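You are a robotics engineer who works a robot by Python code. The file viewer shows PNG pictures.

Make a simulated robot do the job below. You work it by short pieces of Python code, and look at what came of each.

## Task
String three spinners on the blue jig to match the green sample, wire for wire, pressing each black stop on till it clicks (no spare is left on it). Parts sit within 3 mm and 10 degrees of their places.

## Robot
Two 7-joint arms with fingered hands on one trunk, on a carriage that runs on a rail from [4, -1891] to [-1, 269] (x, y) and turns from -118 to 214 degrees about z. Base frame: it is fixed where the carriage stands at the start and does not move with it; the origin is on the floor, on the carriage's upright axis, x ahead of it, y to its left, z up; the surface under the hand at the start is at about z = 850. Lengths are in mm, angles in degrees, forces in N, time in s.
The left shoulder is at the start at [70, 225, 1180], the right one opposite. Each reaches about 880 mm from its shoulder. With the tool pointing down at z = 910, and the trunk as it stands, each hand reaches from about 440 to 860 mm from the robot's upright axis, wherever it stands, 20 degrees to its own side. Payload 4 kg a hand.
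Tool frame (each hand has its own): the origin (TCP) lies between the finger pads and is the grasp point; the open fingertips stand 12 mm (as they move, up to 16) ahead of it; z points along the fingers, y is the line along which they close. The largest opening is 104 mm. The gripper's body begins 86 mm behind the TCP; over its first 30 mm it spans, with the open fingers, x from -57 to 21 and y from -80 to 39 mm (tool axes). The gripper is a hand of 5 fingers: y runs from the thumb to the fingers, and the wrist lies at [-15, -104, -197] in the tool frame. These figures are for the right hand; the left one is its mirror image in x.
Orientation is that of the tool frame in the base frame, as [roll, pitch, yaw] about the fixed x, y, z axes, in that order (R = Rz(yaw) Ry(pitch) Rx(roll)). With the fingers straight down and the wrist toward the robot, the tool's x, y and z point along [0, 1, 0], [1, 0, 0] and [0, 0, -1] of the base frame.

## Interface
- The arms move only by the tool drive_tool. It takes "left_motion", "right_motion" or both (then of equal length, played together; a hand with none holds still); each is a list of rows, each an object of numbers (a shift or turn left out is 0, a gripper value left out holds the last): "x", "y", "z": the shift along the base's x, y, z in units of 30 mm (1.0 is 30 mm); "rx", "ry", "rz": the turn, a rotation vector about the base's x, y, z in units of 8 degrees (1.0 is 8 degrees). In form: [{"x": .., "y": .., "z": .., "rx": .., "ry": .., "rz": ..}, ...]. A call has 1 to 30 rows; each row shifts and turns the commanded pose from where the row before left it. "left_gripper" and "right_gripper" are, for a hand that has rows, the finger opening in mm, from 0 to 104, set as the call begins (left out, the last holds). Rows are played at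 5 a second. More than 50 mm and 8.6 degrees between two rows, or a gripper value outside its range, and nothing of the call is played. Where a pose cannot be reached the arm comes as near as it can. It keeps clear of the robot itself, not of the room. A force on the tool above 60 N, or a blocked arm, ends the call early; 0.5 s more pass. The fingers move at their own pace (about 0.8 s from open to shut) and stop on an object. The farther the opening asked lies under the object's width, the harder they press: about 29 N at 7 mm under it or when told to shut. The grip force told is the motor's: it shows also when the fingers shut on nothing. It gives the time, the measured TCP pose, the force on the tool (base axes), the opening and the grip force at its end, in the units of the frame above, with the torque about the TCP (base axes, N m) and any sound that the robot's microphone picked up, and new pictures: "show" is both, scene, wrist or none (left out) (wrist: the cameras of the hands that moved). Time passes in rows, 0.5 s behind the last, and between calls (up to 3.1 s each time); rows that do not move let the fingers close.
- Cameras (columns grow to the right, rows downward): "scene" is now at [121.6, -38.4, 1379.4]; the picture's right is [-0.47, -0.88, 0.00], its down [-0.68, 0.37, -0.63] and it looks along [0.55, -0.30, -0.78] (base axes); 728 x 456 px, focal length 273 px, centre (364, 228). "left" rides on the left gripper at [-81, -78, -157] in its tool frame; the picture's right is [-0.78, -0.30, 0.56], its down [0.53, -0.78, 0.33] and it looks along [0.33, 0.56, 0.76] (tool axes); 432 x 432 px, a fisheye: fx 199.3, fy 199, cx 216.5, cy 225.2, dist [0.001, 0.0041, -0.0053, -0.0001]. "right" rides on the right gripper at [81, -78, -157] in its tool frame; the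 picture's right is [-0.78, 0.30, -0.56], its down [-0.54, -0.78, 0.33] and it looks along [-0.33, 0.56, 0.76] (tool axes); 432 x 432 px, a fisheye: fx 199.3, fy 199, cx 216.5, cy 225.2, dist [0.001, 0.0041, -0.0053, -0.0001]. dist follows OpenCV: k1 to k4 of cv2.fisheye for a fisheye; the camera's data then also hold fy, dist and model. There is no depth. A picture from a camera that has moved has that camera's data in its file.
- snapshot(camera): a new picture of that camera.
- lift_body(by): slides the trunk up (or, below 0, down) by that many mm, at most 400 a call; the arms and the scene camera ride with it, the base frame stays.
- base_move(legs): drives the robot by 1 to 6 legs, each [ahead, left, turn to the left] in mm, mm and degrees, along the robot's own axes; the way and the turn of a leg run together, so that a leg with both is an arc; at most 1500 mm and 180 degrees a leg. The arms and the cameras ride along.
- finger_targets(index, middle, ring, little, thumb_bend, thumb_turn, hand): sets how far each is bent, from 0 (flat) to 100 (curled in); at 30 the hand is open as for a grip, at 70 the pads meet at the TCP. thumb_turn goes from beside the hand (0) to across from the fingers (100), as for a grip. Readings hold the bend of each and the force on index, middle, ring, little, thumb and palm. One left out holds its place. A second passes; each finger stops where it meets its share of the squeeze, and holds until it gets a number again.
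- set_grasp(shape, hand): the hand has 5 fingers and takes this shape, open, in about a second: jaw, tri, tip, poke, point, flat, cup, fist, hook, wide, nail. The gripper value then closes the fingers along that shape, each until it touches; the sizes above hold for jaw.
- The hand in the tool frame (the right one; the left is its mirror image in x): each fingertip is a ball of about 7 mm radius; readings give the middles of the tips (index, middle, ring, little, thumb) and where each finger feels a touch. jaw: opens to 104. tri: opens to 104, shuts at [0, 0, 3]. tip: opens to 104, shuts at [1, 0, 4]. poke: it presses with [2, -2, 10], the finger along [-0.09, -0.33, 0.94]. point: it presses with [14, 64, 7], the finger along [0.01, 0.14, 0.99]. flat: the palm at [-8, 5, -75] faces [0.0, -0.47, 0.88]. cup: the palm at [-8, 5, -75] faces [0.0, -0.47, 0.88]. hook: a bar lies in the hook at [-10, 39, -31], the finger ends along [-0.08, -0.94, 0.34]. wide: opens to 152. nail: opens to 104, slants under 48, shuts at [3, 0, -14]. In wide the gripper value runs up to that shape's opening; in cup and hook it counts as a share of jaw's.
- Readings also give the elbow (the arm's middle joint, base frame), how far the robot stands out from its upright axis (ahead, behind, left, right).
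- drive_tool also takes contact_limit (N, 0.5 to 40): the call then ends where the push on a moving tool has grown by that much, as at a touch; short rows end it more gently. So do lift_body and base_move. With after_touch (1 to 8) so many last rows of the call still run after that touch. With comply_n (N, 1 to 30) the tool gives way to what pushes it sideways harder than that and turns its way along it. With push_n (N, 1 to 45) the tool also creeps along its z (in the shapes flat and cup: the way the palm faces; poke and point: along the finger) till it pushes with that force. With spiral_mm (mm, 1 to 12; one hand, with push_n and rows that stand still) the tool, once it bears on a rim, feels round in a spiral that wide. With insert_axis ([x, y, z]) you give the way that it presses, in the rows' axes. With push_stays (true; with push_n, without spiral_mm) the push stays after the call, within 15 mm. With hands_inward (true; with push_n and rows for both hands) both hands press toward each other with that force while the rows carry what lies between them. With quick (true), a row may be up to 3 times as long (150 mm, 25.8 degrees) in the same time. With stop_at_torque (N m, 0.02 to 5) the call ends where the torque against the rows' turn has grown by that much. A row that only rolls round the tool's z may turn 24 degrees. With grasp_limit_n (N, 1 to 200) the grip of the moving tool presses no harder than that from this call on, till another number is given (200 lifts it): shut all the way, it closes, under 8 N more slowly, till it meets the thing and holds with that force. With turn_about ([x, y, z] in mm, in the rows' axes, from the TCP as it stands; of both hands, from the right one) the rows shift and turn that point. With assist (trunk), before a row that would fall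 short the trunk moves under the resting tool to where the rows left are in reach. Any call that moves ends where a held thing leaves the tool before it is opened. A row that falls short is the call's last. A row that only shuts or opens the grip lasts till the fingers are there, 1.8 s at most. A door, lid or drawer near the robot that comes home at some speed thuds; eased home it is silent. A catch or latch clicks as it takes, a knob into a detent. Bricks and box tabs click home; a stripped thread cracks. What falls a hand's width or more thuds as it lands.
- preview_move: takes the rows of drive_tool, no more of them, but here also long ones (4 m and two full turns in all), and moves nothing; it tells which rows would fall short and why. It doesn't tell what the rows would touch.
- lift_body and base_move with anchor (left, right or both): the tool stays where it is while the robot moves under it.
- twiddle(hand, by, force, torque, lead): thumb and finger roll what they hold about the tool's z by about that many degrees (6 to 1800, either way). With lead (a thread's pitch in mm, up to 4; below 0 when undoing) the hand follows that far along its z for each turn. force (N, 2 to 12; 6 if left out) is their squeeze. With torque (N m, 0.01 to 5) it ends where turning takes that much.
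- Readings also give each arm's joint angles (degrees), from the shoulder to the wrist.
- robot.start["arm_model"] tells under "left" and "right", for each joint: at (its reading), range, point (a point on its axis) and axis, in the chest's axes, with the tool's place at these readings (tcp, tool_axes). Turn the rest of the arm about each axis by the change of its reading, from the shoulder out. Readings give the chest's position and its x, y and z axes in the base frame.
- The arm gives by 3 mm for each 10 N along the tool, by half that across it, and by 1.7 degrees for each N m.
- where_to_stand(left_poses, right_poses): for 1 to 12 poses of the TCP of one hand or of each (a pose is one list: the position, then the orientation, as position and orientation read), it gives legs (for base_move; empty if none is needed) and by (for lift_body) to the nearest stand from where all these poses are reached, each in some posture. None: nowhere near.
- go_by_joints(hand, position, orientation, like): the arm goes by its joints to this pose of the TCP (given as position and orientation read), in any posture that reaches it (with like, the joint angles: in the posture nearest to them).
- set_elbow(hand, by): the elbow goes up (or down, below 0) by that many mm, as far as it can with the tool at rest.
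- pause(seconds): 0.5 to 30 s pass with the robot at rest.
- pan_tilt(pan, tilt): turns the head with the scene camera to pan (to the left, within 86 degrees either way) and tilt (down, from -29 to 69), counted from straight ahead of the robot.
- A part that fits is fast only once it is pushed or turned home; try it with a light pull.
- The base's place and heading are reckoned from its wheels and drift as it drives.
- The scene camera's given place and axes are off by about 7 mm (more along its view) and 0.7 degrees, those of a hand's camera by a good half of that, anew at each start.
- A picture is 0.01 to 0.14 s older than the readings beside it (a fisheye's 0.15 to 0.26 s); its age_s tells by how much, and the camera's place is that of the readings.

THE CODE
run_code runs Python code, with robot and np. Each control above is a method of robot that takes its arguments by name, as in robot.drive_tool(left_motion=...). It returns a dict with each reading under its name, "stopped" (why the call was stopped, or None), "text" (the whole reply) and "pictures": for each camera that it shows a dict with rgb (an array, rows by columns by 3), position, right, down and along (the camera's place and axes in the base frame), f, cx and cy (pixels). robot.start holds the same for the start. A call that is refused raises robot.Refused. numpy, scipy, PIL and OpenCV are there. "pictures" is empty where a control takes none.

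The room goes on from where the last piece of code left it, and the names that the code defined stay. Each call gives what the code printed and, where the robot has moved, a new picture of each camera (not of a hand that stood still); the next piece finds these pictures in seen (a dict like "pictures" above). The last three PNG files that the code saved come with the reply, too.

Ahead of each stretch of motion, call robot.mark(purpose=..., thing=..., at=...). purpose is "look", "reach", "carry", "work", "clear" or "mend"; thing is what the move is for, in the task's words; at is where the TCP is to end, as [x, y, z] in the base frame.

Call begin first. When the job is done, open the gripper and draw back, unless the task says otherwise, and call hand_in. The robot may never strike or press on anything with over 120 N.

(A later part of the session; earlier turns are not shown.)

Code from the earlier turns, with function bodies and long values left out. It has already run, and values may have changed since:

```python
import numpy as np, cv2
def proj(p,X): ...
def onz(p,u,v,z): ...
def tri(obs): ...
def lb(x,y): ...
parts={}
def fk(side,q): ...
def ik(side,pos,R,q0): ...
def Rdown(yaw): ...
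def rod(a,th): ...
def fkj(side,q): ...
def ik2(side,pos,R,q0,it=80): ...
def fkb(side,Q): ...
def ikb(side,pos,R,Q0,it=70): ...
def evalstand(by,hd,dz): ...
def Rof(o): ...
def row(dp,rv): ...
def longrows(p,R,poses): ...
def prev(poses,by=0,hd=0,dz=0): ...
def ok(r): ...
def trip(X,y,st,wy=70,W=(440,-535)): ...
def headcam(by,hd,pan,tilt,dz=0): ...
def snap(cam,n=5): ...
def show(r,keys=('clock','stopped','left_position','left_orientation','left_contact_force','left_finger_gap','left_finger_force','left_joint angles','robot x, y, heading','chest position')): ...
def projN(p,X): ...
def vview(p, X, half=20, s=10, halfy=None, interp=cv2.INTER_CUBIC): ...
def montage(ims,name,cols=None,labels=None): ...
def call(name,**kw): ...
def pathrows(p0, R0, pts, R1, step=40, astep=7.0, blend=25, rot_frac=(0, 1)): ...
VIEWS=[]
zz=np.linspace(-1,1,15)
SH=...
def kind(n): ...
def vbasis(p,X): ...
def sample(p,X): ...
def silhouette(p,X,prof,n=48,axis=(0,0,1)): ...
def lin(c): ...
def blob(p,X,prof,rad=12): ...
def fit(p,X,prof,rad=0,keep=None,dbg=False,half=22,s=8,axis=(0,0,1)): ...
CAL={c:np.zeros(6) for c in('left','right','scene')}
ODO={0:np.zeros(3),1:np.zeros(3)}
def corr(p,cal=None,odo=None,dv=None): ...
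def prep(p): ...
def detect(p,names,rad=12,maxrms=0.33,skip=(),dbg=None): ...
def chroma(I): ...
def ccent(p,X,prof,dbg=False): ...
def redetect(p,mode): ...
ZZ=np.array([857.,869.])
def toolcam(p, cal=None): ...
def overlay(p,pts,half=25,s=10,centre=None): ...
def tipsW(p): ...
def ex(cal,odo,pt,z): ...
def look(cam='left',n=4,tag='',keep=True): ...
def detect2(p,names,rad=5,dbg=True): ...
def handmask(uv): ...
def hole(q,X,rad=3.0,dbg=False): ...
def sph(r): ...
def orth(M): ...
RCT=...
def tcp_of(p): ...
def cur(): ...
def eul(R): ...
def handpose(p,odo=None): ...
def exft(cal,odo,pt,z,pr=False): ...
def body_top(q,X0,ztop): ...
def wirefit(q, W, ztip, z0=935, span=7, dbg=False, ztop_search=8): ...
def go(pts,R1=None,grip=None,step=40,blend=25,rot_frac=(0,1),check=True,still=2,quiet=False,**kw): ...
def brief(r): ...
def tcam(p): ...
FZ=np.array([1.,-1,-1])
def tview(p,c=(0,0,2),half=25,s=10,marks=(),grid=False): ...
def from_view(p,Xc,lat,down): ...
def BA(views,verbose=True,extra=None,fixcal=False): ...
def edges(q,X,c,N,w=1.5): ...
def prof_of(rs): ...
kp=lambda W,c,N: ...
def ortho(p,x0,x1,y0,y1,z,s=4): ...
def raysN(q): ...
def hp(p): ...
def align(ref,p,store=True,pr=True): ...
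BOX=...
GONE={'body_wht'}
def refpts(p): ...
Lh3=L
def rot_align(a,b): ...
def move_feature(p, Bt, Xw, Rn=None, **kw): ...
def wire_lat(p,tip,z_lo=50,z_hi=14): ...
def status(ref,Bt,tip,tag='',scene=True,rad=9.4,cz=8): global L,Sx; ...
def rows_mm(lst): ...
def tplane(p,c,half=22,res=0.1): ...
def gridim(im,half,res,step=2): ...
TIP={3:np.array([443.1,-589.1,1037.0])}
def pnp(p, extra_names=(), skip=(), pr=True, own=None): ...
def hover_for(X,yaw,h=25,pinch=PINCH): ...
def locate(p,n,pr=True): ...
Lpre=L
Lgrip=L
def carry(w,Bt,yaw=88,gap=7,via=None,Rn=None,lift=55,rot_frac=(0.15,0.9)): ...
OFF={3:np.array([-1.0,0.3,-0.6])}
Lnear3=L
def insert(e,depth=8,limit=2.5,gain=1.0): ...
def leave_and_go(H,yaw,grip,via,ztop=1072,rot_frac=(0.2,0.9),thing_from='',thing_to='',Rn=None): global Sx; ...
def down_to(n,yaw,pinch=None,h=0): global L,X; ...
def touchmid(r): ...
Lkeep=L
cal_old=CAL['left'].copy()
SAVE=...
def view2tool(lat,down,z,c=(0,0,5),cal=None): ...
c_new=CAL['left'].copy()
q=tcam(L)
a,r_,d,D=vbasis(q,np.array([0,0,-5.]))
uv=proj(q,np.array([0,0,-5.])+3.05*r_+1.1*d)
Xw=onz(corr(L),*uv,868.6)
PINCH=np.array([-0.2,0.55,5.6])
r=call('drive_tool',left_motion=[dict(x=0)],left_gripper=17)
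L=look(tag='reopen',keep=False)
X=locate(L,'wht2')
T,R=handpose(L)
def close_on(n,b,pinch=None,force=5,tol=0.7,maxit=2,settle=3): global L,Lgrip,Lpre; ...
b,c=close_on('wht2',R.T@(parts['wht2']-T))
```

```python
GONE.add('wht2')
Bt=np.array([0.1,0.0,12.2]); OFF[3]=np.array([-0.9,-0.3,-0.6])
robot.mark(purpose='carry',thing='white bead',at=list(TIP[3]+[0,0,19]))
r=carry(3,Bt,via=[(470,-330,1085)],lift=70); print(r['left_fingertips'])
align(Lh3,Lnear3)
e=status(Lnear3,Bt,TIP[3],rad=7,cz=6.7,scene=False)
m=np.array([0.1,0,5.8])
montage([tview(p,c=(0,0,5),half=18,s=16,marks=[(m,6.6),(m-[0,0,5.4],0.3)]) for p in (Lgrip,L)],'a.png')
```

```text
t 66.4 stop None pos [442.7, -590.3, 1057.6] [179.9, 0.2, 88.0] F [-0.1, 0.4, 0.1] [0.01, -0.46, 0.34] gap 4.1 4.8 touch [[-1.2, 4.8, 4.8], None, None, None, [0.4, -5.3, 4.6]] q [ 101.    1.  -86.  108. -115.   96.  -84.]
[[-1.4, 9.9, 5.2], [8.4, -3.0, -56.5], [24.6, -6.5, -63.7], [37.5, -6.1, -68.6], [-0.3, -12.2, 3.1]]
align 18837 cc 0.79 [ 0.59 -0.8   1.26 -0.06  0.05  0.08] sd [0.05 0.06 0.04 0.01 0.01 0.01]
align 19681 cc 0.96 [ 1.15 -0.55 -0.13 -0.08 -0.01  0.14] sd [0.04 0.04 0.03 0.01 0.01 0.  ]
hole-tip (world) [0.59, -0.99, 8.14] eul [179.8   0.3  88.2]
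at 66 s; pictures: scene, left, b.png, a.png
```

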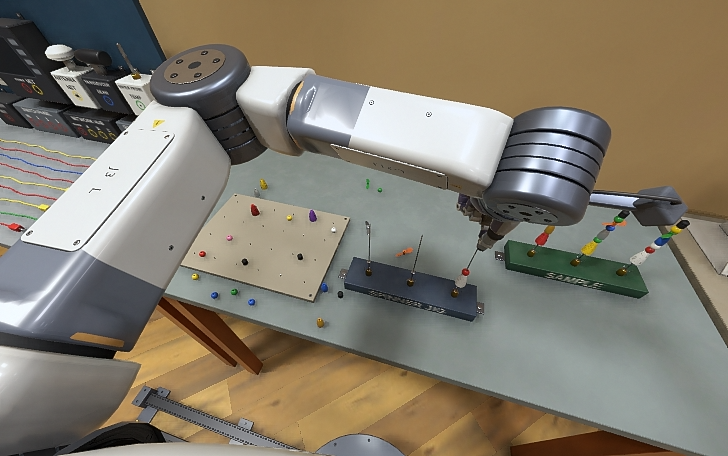

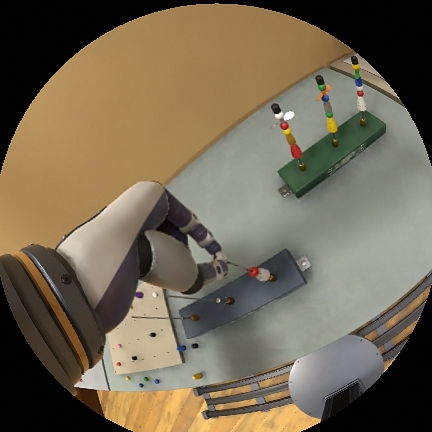

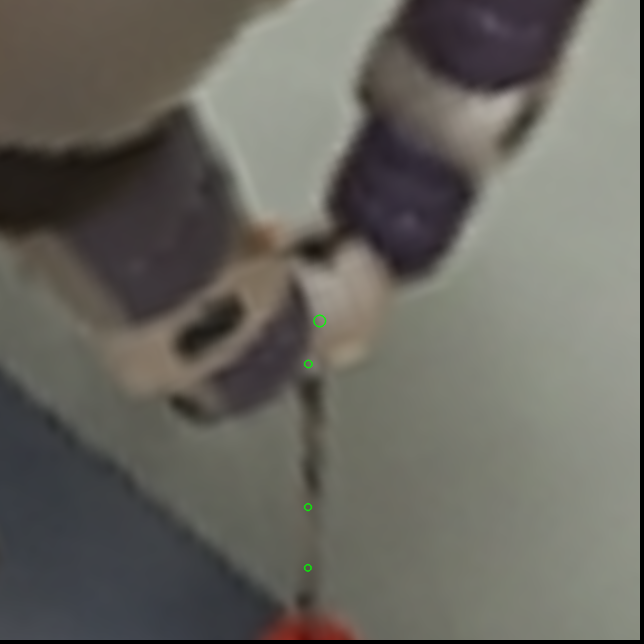

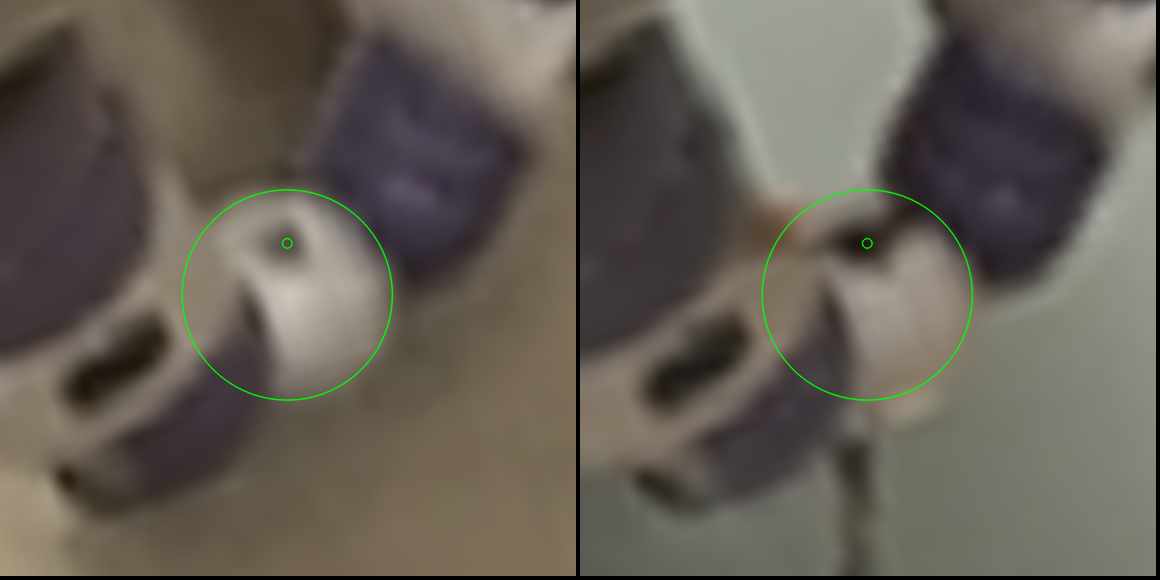

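```python
TIP[3]=TIP[3]+[0.12,-0.12,0]
r=move_feature(L,Bt,TIP[3]+[0,0,2.2],step=12)
e=status(Lnear3,Bt,TIP[3],rad=7,cz=6.7,scene=False)
```

```text
shift [-0.47, 0.87, -5.94]
t 67.0 stop None pos [440.5, -588.9, 1050.4] [179.8, 0.2, 88.1] F [-0.9, 0.0, -0.8] [0.15, -0.08, -0.4] gap 4.1 4.3 touch [[-2.0, 4.6, 4.4], None, None, None, [0.6, -5.8, 4.9]] q [ 101.    1.  -86.  108. -115.   95.  -83.]
align 19602 cc 0.95 [ 0.84  0.22  0.49 -0.13 -0.06  0.09] sd [0.04 0.04 0.03 0.01 0.01 0.01]
hole-tip (world) [-0.74, -0.23, 2.1] eul [179.8   0.4  88.1]
at 67 s; pictures: scene, left, b.png
```

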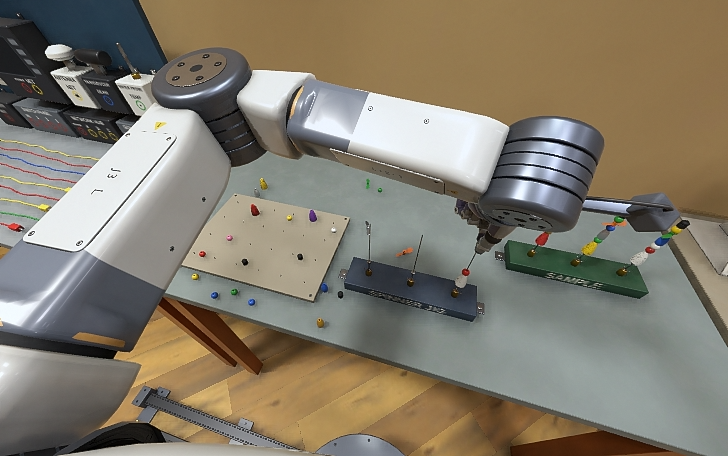

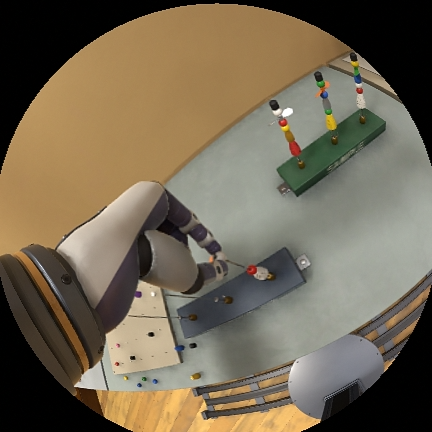

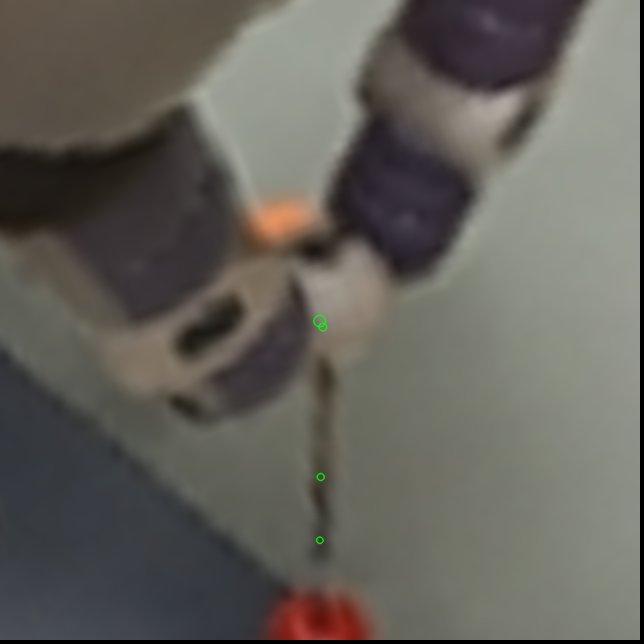

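```python
def insert(e,depth=8,limit=2.5,gain=1.0,drift=(0.03,0)):
    gap=max(e[2],0.5); rows=[(-e[0]*gain,-e[1]*gain,-0.2)]; n=int(np.ceil((gap+2.0-0.2)/0.8)); rows+=[(0,0,-(gap+2.0-0.2)/n)]*n
    rem=depth-2.0
    for s in (1.5,3,4,5,5,5,5,5,5,5,5):
        if rem<=0.01: break
        s=min(s,rem); rows.append((drift[0]*s,drift[1]*s,-s)); rem-=s
    r=call('drive_tool',left_motion=rows_mm(rows+[(0,0,0)]),contact_limit=limit); brief(r); return r
robot.mark(purpose='work',thing='white bead onto wire 3',at=[442,-589,1021])
r=insert(e,depth=28)
e=status(Lnear3,Bt,TIP[3],rad=7,cz=6.7,scene=False)
```

```text
t 68.8 stop stopped in row 7 (left hand): the force on the tool changed by as much as was asked; the commanded pose now lies on the row's line, as far along as the tool got pos [440.9, -587.5, 1048.4] [179.8, 0.3, 88.0] F [0.7, 0.2, 0.6] None gap 4.0 4.8 touch [[-0.6, 4.9, 4.7], None, None, None, [-0.2, -6.5, 3.5]] q [ 101.    1.  -86.  108. -116.   95.  -83.]
  >> stopped in row 7 (left hand): the force on the tool changed by as much as was asked; the commanded pose now lies on the row's line, as far along as the tool got
align 19476 cc 0.96 [ 0.89 -0.21  1.46 -0.08 -0.02  0.04] sd [0.03 0.03 0.02 0.01 0.01 0.  ]
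hole-tip (world) [-0.46, 0.97, -0.56] eul [179.8   0.4  88.2]
at 69 s; pictures: scene, b.png
```

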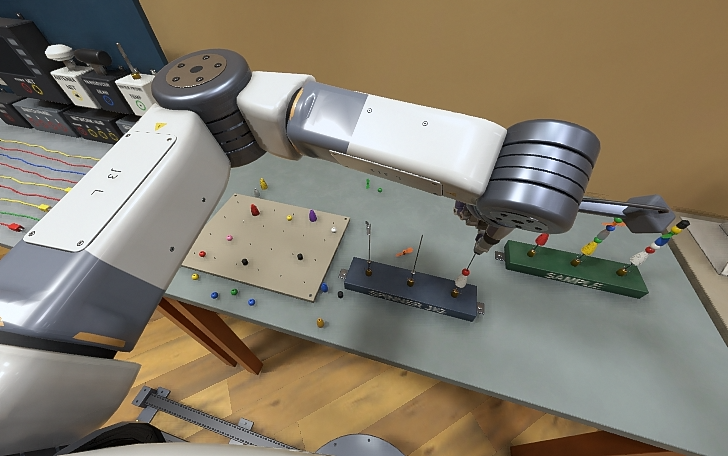

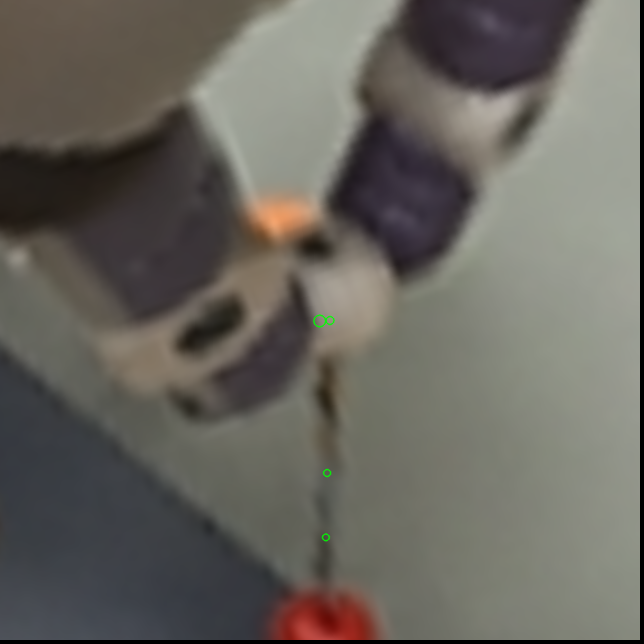

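```python
def nudge(ref,Bt,tip,e,gap=0.9,tol=0.45,maxit=3,gain=0.9):
    for it in range(maxit):
        d=np.array([-e[0]*gain,-e[1]*gain,gap-e[2]])
        r=call('drive_tool',left_motion=rows_mm([d,(0,0,0),(0,0,0)]),contact_limit=3)
        print('nudge',d.round(2).tolist(),r['stopped'] is not None,r.get('left_mean force'))
        e=status(ref,Bt,tip,rad=7,cz=6.7,scene=False)
        if np.hypot(e[0],e[1])<tol: break
    return e
e=nudge(Lnear3,Bt,TIP[3],e,maxit=2)
```

```text
nudge [0.42, -0.87, 1.46] False [0.16, -0.16, 0.19]
align 19468 cc 0.95 [ 1.29 -1.12  1.1  -0.13  0.09  0.17] sd [0.03 0.03 0.03 0.01 0.01 0.  ]
hole-tip (world) [-0.88, -0.22, 0.44] eul [179.8   0.3  88.2]
nudge [0.79, 0.2, 0.46] False [0.01, -0.05, 0.1]
align 19477 cc 0.96 [ 0.16  0.05  1.23 -0.07  0.01  0.14] sd [0.03 0.03 0.02 0.01 0.01 0.  ]
hole-tip (world) [-0.25, -0.04, 0.55] eul [179.8   0.3  88.1]
at 70 s; pictures: scene, b.png
```

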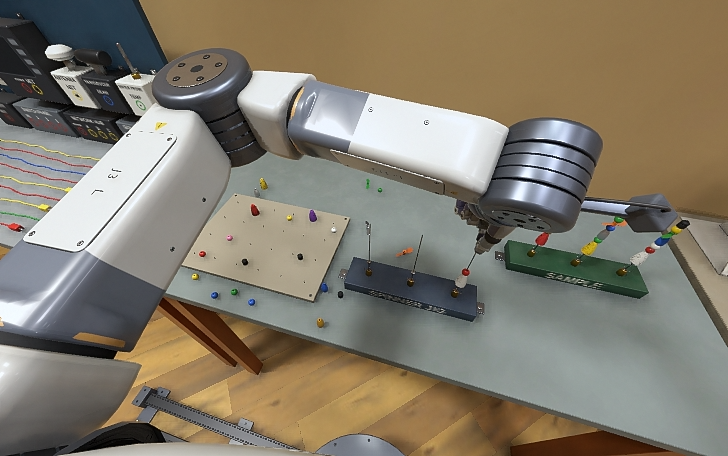

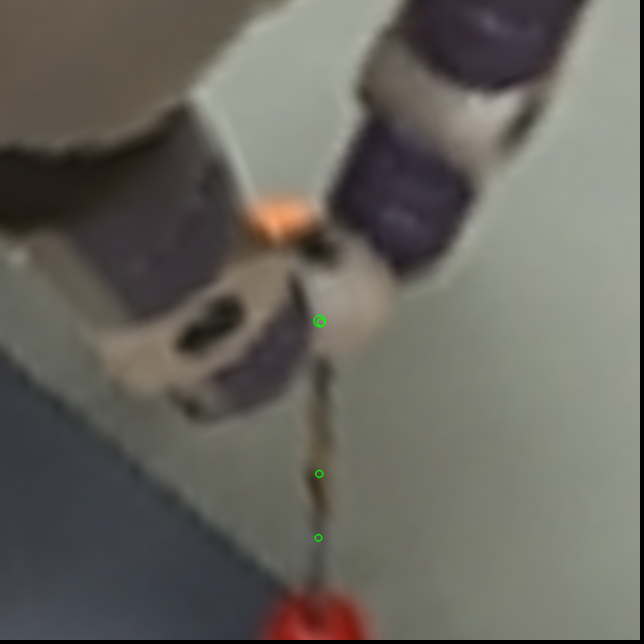

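```python
r=insert(e,depth=28,limit=3)
e=status(Lnear3,Bt,TIP[3],rad=7,cz=6.7,scene=False)
```

```text
t 73.0 stop None pos [441.8, -589.7, 1021.7] [179.8, 0.2, 88.0] F [0.4, -0.5, 0.2] None gap 3.6 4.8 touch [[-0.6, 5.0, 5.4], None, None, None, [-0.6, -5.9, 5.3]] q [  99.    1.  -90.  109. -118.   94.  -81.]
align 18396 cc 0.86 [ 0.85  0.15  1.73 -0.2   0.14  0.07] sd [0.05 0.05 0.04 0.01 0.01 0.01]
hole-tip (world) [0.63, 0.02, -26.26] eul [179.9   0.4  88.1]
at 73 s; pictures: scene, left, b.png
```

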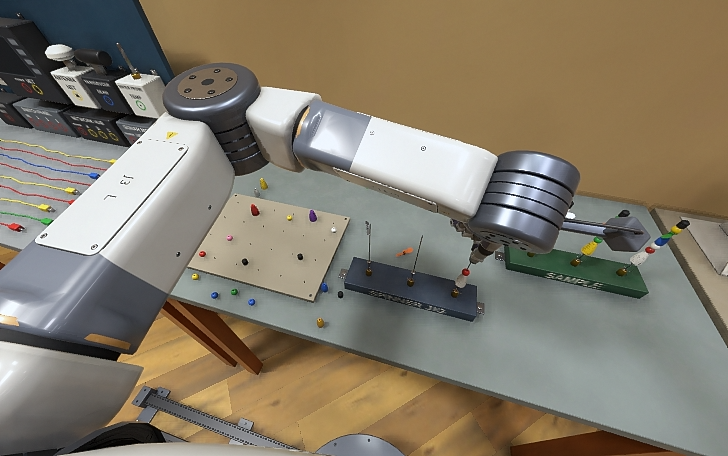

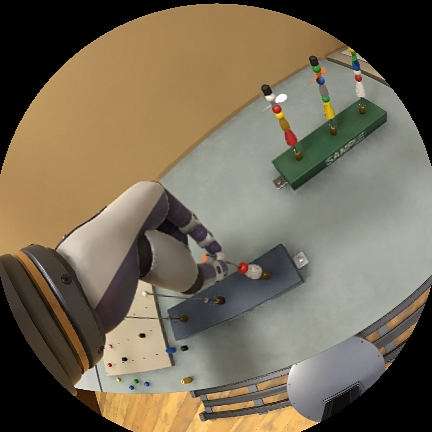

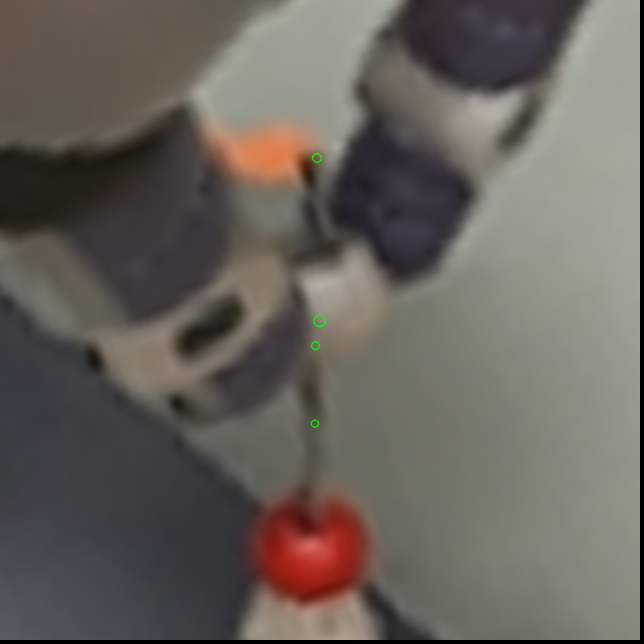

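```python
ob=[]
for k in (0,3,6,13,15,16):
    q=corr(VIEWS[k]); X=blob(q,np.array([392,-324,861.]),SH['oval'],4); f=ccent(q,X,SH['oval']); ob.append((q,*f['uv'])); print(k,onz(q,*f['uv'],861),f['area'])
print(tri(ob))
ob=[]
for k in (0,3,6,13):
    q=corr(VIEWS[k]); X=blob(q,np.array([318,-342,861.]),SH['oval'],6); f=ccent(q,X,SH['oval']); ob.append((q,*f['uv'])); print(k,onz(q,*f['uv'],861),f['area'])
print(tri(ob))
montage([ortho(VIEWS[k],345,440,-385,-285,862,s=7) for k in (15,16)],'a.png')
```

```text
0 [ 392.8 -325.7  861. ] 197.68425718410646
3 [ 392.4 -324.8  861. ] 203.1985760231544
6 [ 391.5 -325.2  861. ] 163.03497102684713
13 [ 391.7 -325.5  861. ] 189.1464679773197
15 [ 391.5 -325.7  861. ] 157.0045685533409
16 [ 391.2 -325.6  861. ] 161.58347352632353
(array([ 391.8, -325.4,  862. ]), [0.5, 0.3, 0.4, 0.5, 0.2, 0.2])
0 [ 318.2 -345.8  861. ] 216.6949011506223
3 [ 317.8 -346.1  861. ] 189.1176672898847
6 [ 318.9 -345.5  861. ] 186.21376333809678
13 [ 317.8 -345.8  861. ] 205.16836269804213
(array([ 318.2, -345.8,  860.5]), [0.3, 0.2, 0.6, 0.5])
at 73 s; pictures: a.png
```

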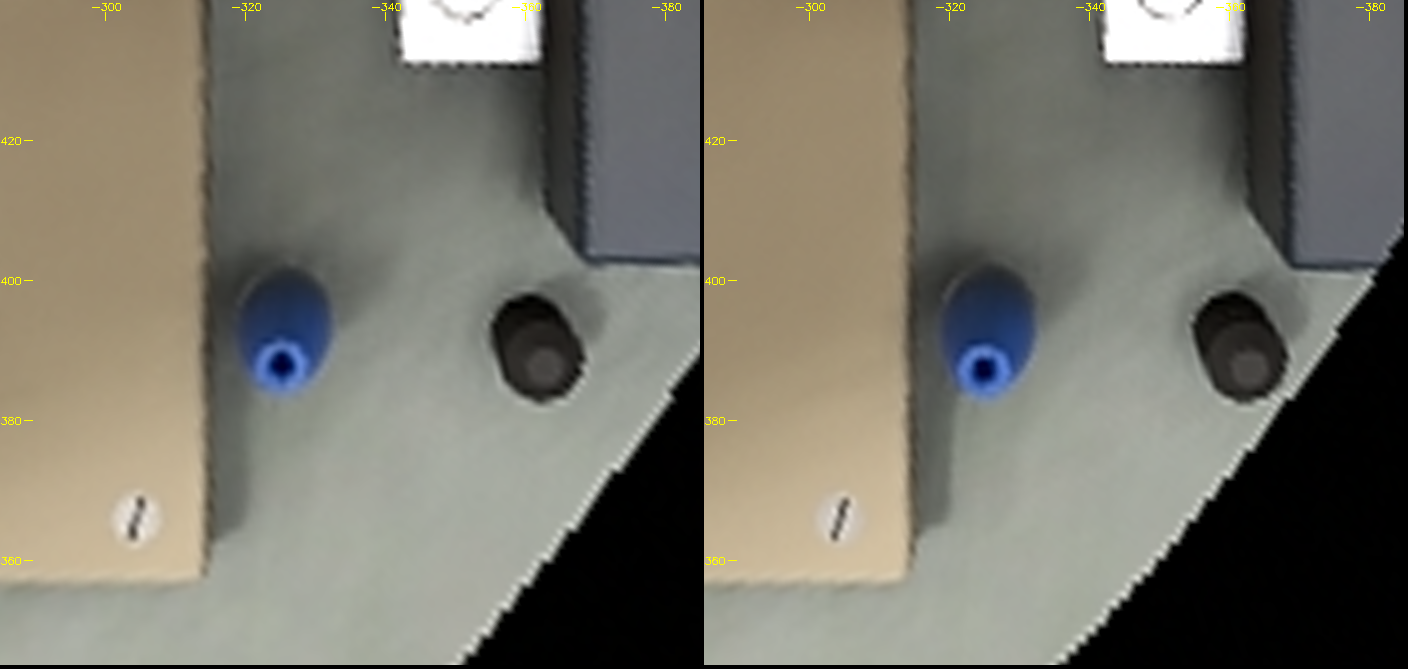

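```python
parts['oval_blu']=np.array([391.6,-325.5,861.0]); parts['oval_gld']=np.array([318.2,-345.8,861.0])
BOX[2]=((357,-314,850),(605,33,862.0))
POV=np.array([-0.2,0.45,4.0])
H=hover_for(parts['oval_blu'],90,h=28,pinch=POV)
r=leave_and_go(H,90,21,[(425,-400,1082),H+[5,-5,130]],thing_from='white bead',thing_to='blue oval')
L=look(tag='hov_ob'); pnp(L); X=locate(L,'oval_blu'); T,R=handpose(L); q=corr(L)
h=hole(q,parts['oval_blu']+[0,0,10.5],3); print(onz(q,*h['uv'],871.3))
Sx=look('scene',6,keep=False)
montage([tview(L,c=R.T@(X-T),half=25,s=12,marks=[(R.T@(parts['oval_blu']-T),6.7),(R.T@(parts['oval_blu']+[0,0,10.5]-T),0.3)]),vview(corr(Sx),(443,-589,965),25,6,50)],'a.png')
```

```text
t 77.9 stop None pos [391.1, -324.6, 893.3] [-179.8, -0.3, 89.7] F [-0.2, -0.8, -0.4] [0.56, -0.12, -0.36] gap 19.9 0.1 touch None q [  78.   52.  -98.  140. -145.   81.  -93.]
pnp {'yel2': 0.1, 'grn1': 0.18, 'grn2': 0.09, 'blu1': 0.18, 'blu2': 0.19, 'stop3': 0.17} dv [-1.17  0.96  0.32 -0.01  0.06  0.05] sd [0.18 0.21 0.29]
oval_blu at [ 392.4 -324.7  861. ] was [ 391.6 -325.5  861. ] in tool [-1.14, 1.11, 31.01]
[ 392.9 -324.2  871.3]
at 78 s; pictures: scene, left, a.png
```

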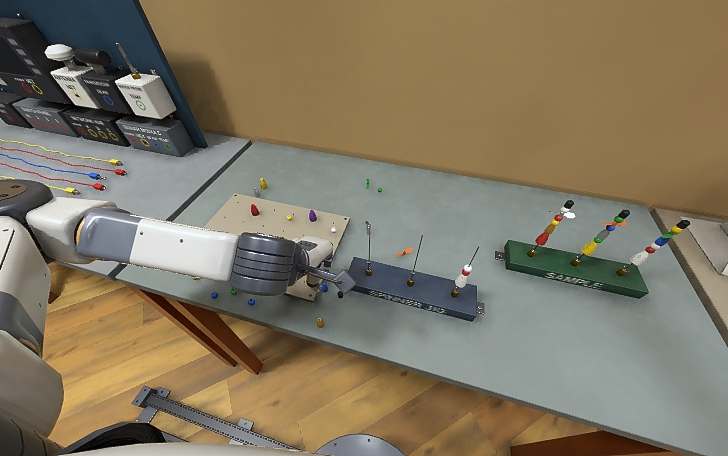

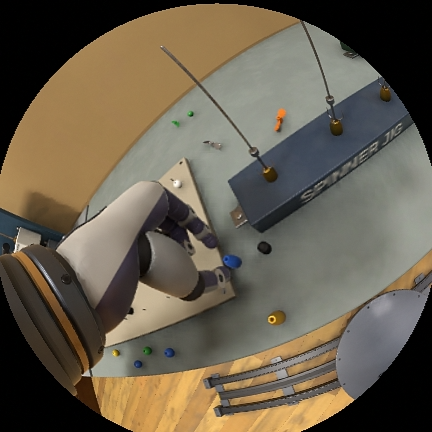

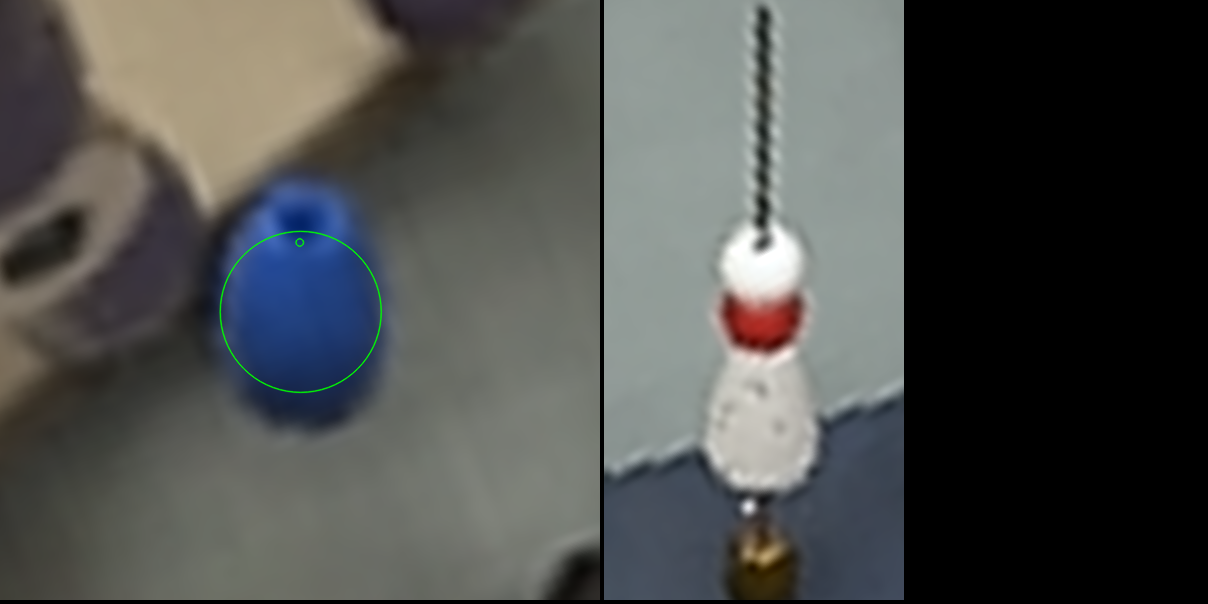

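```python
SH['oval']=np.c_[7*np.sqrt(1-(zz*12.7/15.4)**2),12.7*zz]
parts['oval_blu']=np.array([391.6,-325.5,862.7]); parts['oval_gld'][2]=862.7; parts['oval_sil'][2]=862.7
Lside1=L
b=down_to('oval_blu',90,POV); X=locate(L,'oval_blu')
montage([tview(L,c=(0,0,5),half=20,s=15,marks=[(b,7),(b-[0,0,11.8],0.3)])],'a.png')
```

```text
shift [-0.28, -1.55, -25.32]
t 79.6 stop None pos [390.4, -326.2, 866.4] [-179.9, 0.1, 90.1] F [0.2, 0.1, 0.9] [0.42, -0.23, 0.03] gap 19.9 0.0 touch None q [  75.   52. -100.  139. -150.   80.  -91.]
pnp {'grn1': 0.03, 'grn2': 0.11, 'blu1': 0.17, 'blu2': 0.06, 'stop3': 0.19} dv [-0.57 -0.09  0.3  -0.03 -0.02  0.08] sd [0.17 0.2  0.26]
part in tool (map) [0.68, 0.67, 4.26]
oval_blu at [ 391.6 -325.9  862.7] was [ 391.6 -325.5  862.7] in tool [0.32, 0.69, 4.26]
at 80 s; pictures: scene, left, a.png
```

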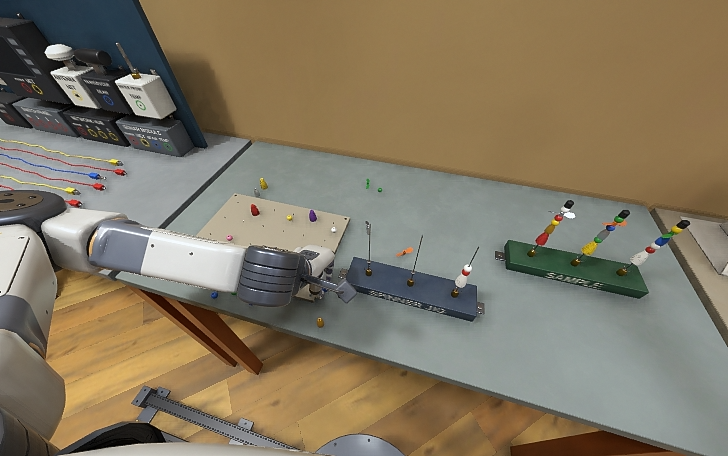

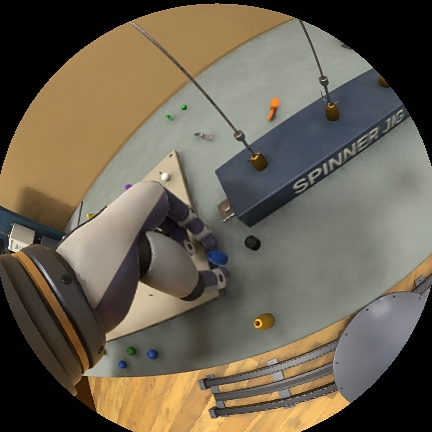

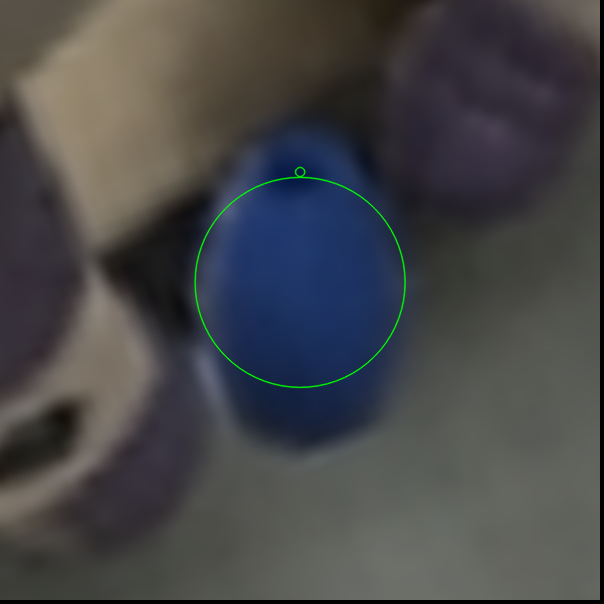

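```python
Lside2=L
parts['oval_blu']=np.array([391.6,-325.7,862.7])
b,c=close_on('oval_blu',[0.45,0.68,4.26],POV,tol=0.8)
def oview(p,m,ax=(0,0,1),prof=None,half=20,s=15,c=(0,0,5)):
    # tool view with the model outline of a part whose centre is at m (tool frame)
    q=tcam(p); X=np.array(c,float)*FZ; im=vview(q,X,half,s).copy(); a,r_,d,D=vbasis(q,X); M=np.array(m)*FZ; w=np.array(ax,float)/np.linalg.norm(ax)
    cc,N=silhouette(q,M,prof,n=60,axis=w); a2,r2,d2,D2=vbasis(q,M)
    pts=list(M+cc[:,0,None]*r2+cc[:,1,None]*d2)
    for Y in pts:
        v=Y-q['position']; k=D/(v@a); cv2.circle(im,(int((v@r_*k+half)*s),int((v@d*k+half)*s)),1,(0,255,0),-1)
    for Y,col in ((M+w*(prof[-1,1]-0.9),(255,255,0)),(M+w*prof[0,1],(0,255,255))):
        v=Y-q['position']; k=D/(v@a); cv2.circle(im,(int((v@r_*k+half)*s),int((v@d*k+half)*s)),4,col,1)
    return im
montage([oview(Lpre,b,prof=SH['oval']),oview(L,b,prof=SH['oval'])],'a.png')
```

```text
t 81.3 stop None pos [390.3, -326.2, 866.5] [-179.9, 0.1, 90.1] F [0.1, 0.1, 0.3] [0.13, -0.15, 0.1] gap 8.1 5.1 touch [[-0.7, 3.8, 4.5], None, None, None, [0.3, -7.1, 4.4]] q [  75.   52. -100.  139. -150.   80.  -91.]
[[-1.0, 8.6, 3.4], [9.0, -4.0, -54.5], [25.0, -5.6, -62.4], [36.8, -7.7, -68.1], [-0.6, -13.6, 3.3]]
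old place in tool [0.35, 0.68, 4.25]
touch mid [-0.2 -1.6  4.5]
at 81 s; pictures: scene, left, a.png
```

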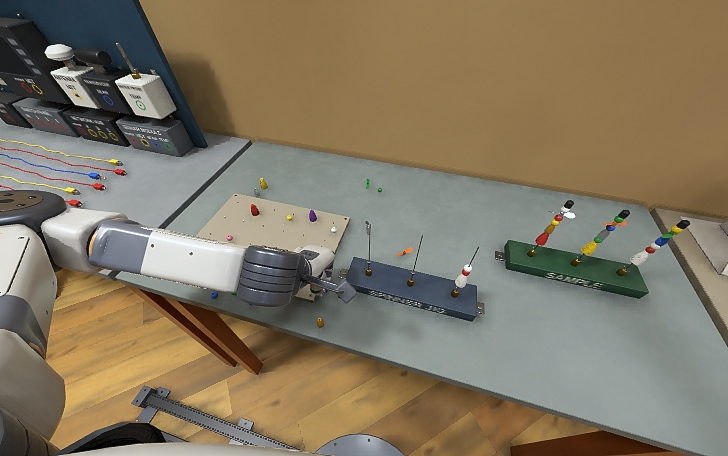

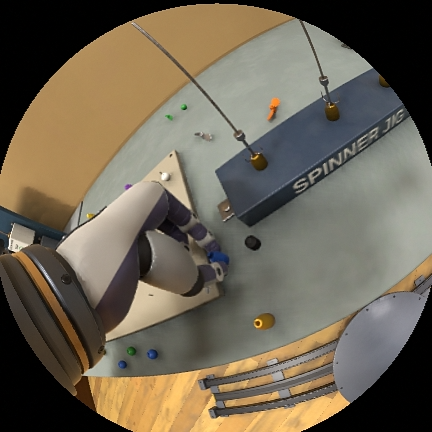

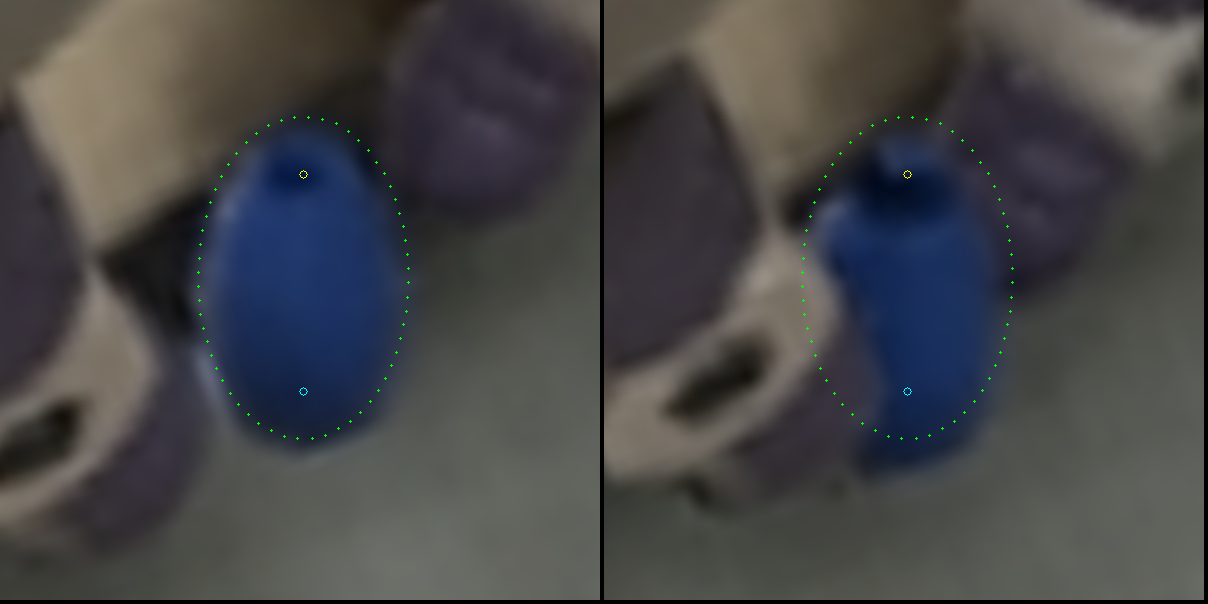

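```python
GONE.add('oval_blu')
SH['oval']=np.array([[5.1,-12.7],[6.1,-9.5],[6.7,-5.5],[6.9,-2],[6.7,2],[6.1,6],[5.1,9.5],[3.9,12.7]])
m=np.array([-0.15,-1.1,4.25]); Bt=m+[0,0,12.7]
robot.mark(purpose='carry',thing='blue oval',at=list(TIP[3]+[0,0,24]))
r=carry(3,Bt,via=[(405,-340,1092)],lift=90); print(r['left_fingertips'])
e=status(Lnear3,Bt,TIP[3],rad=7,cz=6.7,scene=False)
montage([oview(Lpre,b,prof=SH['oval']),oview(Lgrip,m,prof=SH['oval']),oview(L,m,prof=SH['oval'])],'a.png')
```

```text
t 84.5 stop None pos [443.2, -590.8, 1061.8] [179.9, 0.0, 88.0] F [-0.2, 0.0, -0.9] [-0.02, -0.19, -0.39] gap 8.2 5.4 touch [[-1.2, 4.4, 4.3], None, None, None, [-0.2, -7.3, 4.4]] q [ 102.    1.  -86.  107. -114.   95.  -84.]
[[-1.0, 8.6, 3.4], [8.1, -4.4, -56.2], [24.8, -5.4, -64.4], [36.8, -6.3, -69.5], [-0.6, -13.6, 3.3]]
align 19728 cc 0.95 [ 1.83 -0.86  0.55 -0.07  0.06  0.1 ] sd [0.03 0.03 0.03 0.01 0.01 0.  ]
hole-tip (world) [-0.35, -0.8, 6.77] eul [-179.9    0.1   88.1]
at 84 s; pictures: scene, left, b.png, a.png
```

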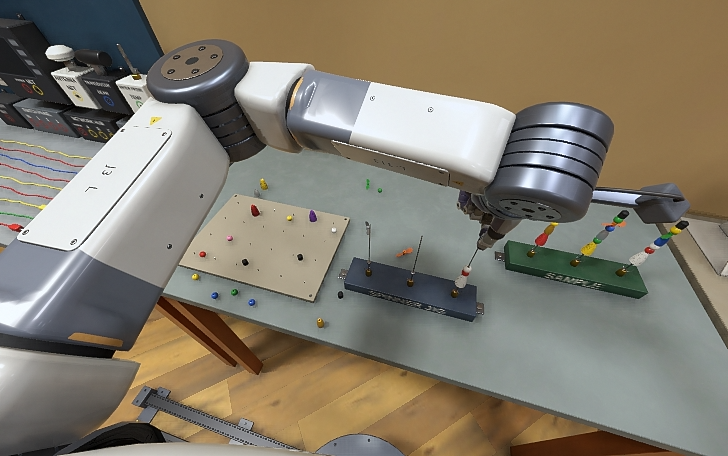

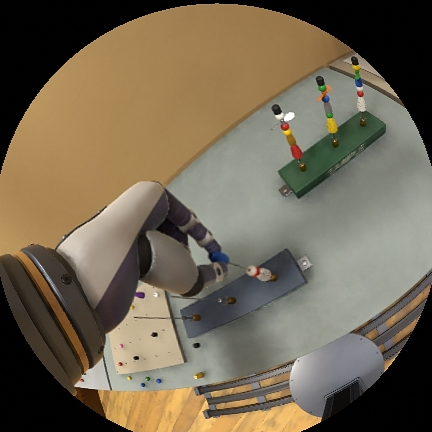

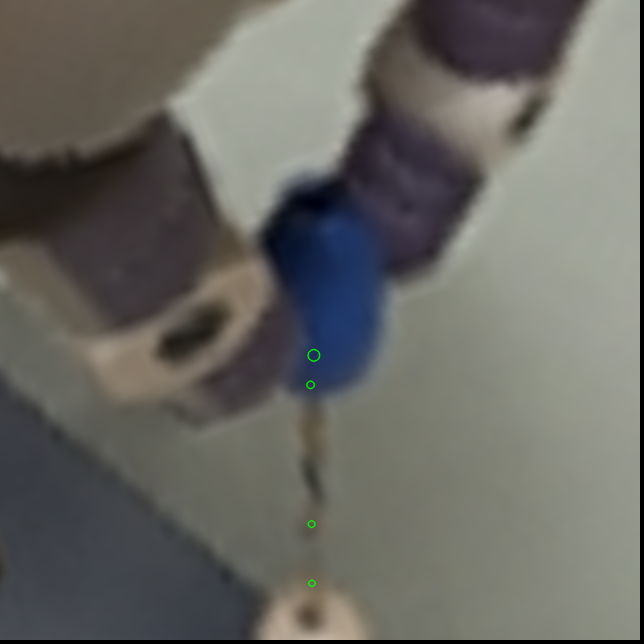

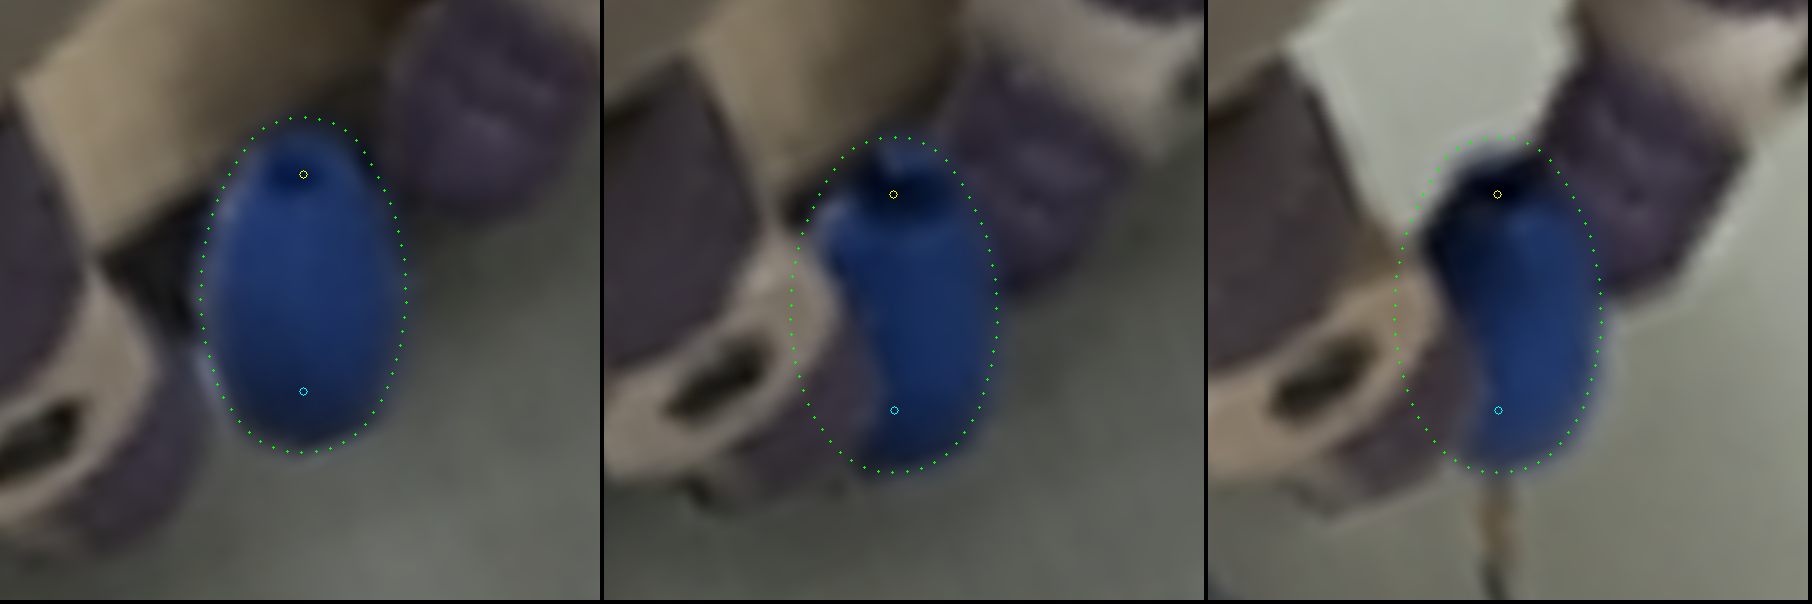

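```python
def approach(w,ref,Bt,gap=1.3,bias=(0.4,0.1,0),Rn=None,tol=0.5):
    T,R=handpose(L); 
    r=move_feature(L,Bt,TIP[w]+[0,0,gap]+np.array(bias),Rn,step=12,contact_limit=3)
    e=status(ref,Bt,TIP[w],rad=7,cz=6.7,scene=False)
    return e
Bt=np.array([-0.3,-0.95,16.95])
e=approach(3,Lnear3,Bt)
```

```text
shift [0.6, 1.06, -5.47]
t 85.5 stop None pos [443.0, -588.6, 1055.5] [179.9, 0.0, 88.0] F [0.2, 0.0, -0.1] [-0.05, -0.26, -0.45] gap 7.3 5.0 touch [[-1.0, 4.6, 4.7], None, None, None, [0.5, -7.4, 3.3]] q [ 102.    1.  -86.  108. -114.   95.  -84.]
align 19737 cc 0.98 [ 0.81  0.92  1.49 -0.14 -0.06  0.11] sd [0.02 0.02 0.02 0.   0.   0.  ]
hole-tip (world) [0.37, 0.87, 2.73] eul [-180.     0.2   88.1]
at 86 s; pictures: scene, left, b.png
```

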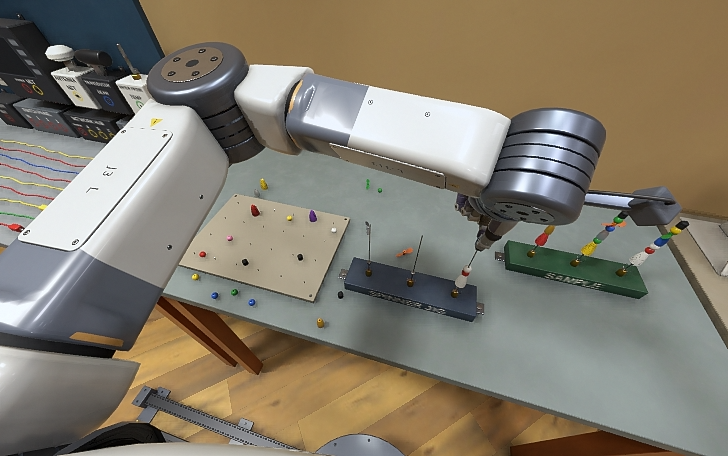

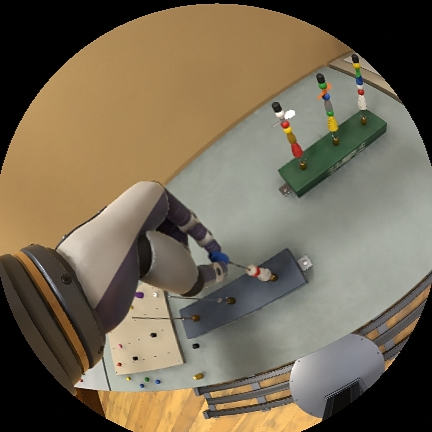

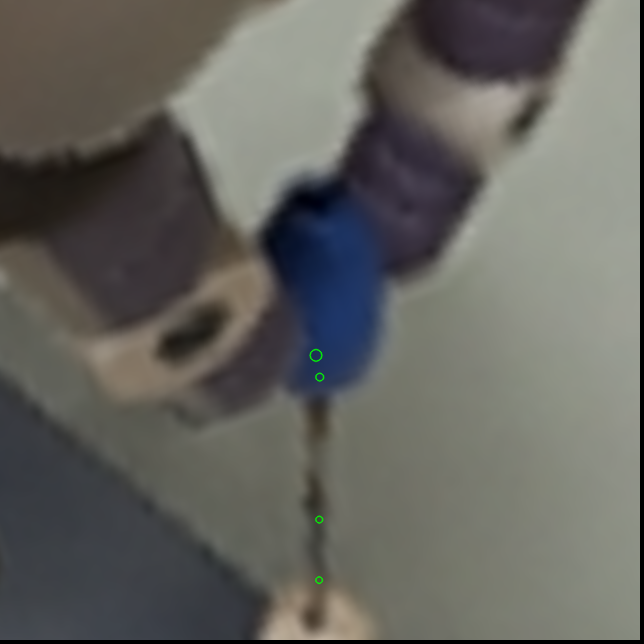

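```python
e=status(Lnear3,Bt,TIP[3],rad=7,cz=6.7,scene=False)
if np.hypot(e[0],e[1])>0.5: e=nudge(Lnear3,Bt,TIP[3],e,gap=1.0,maxit=1)
```

```text
align 19737 cc 0.98 [ 0.81  0.91  1.49 -0.14 -0.06  0.11] sd [0.02 0.02 0.02 0.   0.   0.  ]
hole-tip (world) [0.37, 0.86, 2.73] eul [-180.     0.2   88.1]
nudge [-0.33, -0.78, -1.73] False [0.16, -0.42, -0.35]
align 19673 cc 0.97 [ 1.44  1.1   1.71 -0.03 -0.02  0.09] sd [0.02 0.03 0.02 0.   0.   0.  ]
hole-tip (world) [0.03, -0.47, 0.75] eul [-180.     0.1   88.1]
at 86 s; pictures: scene, b.png
```

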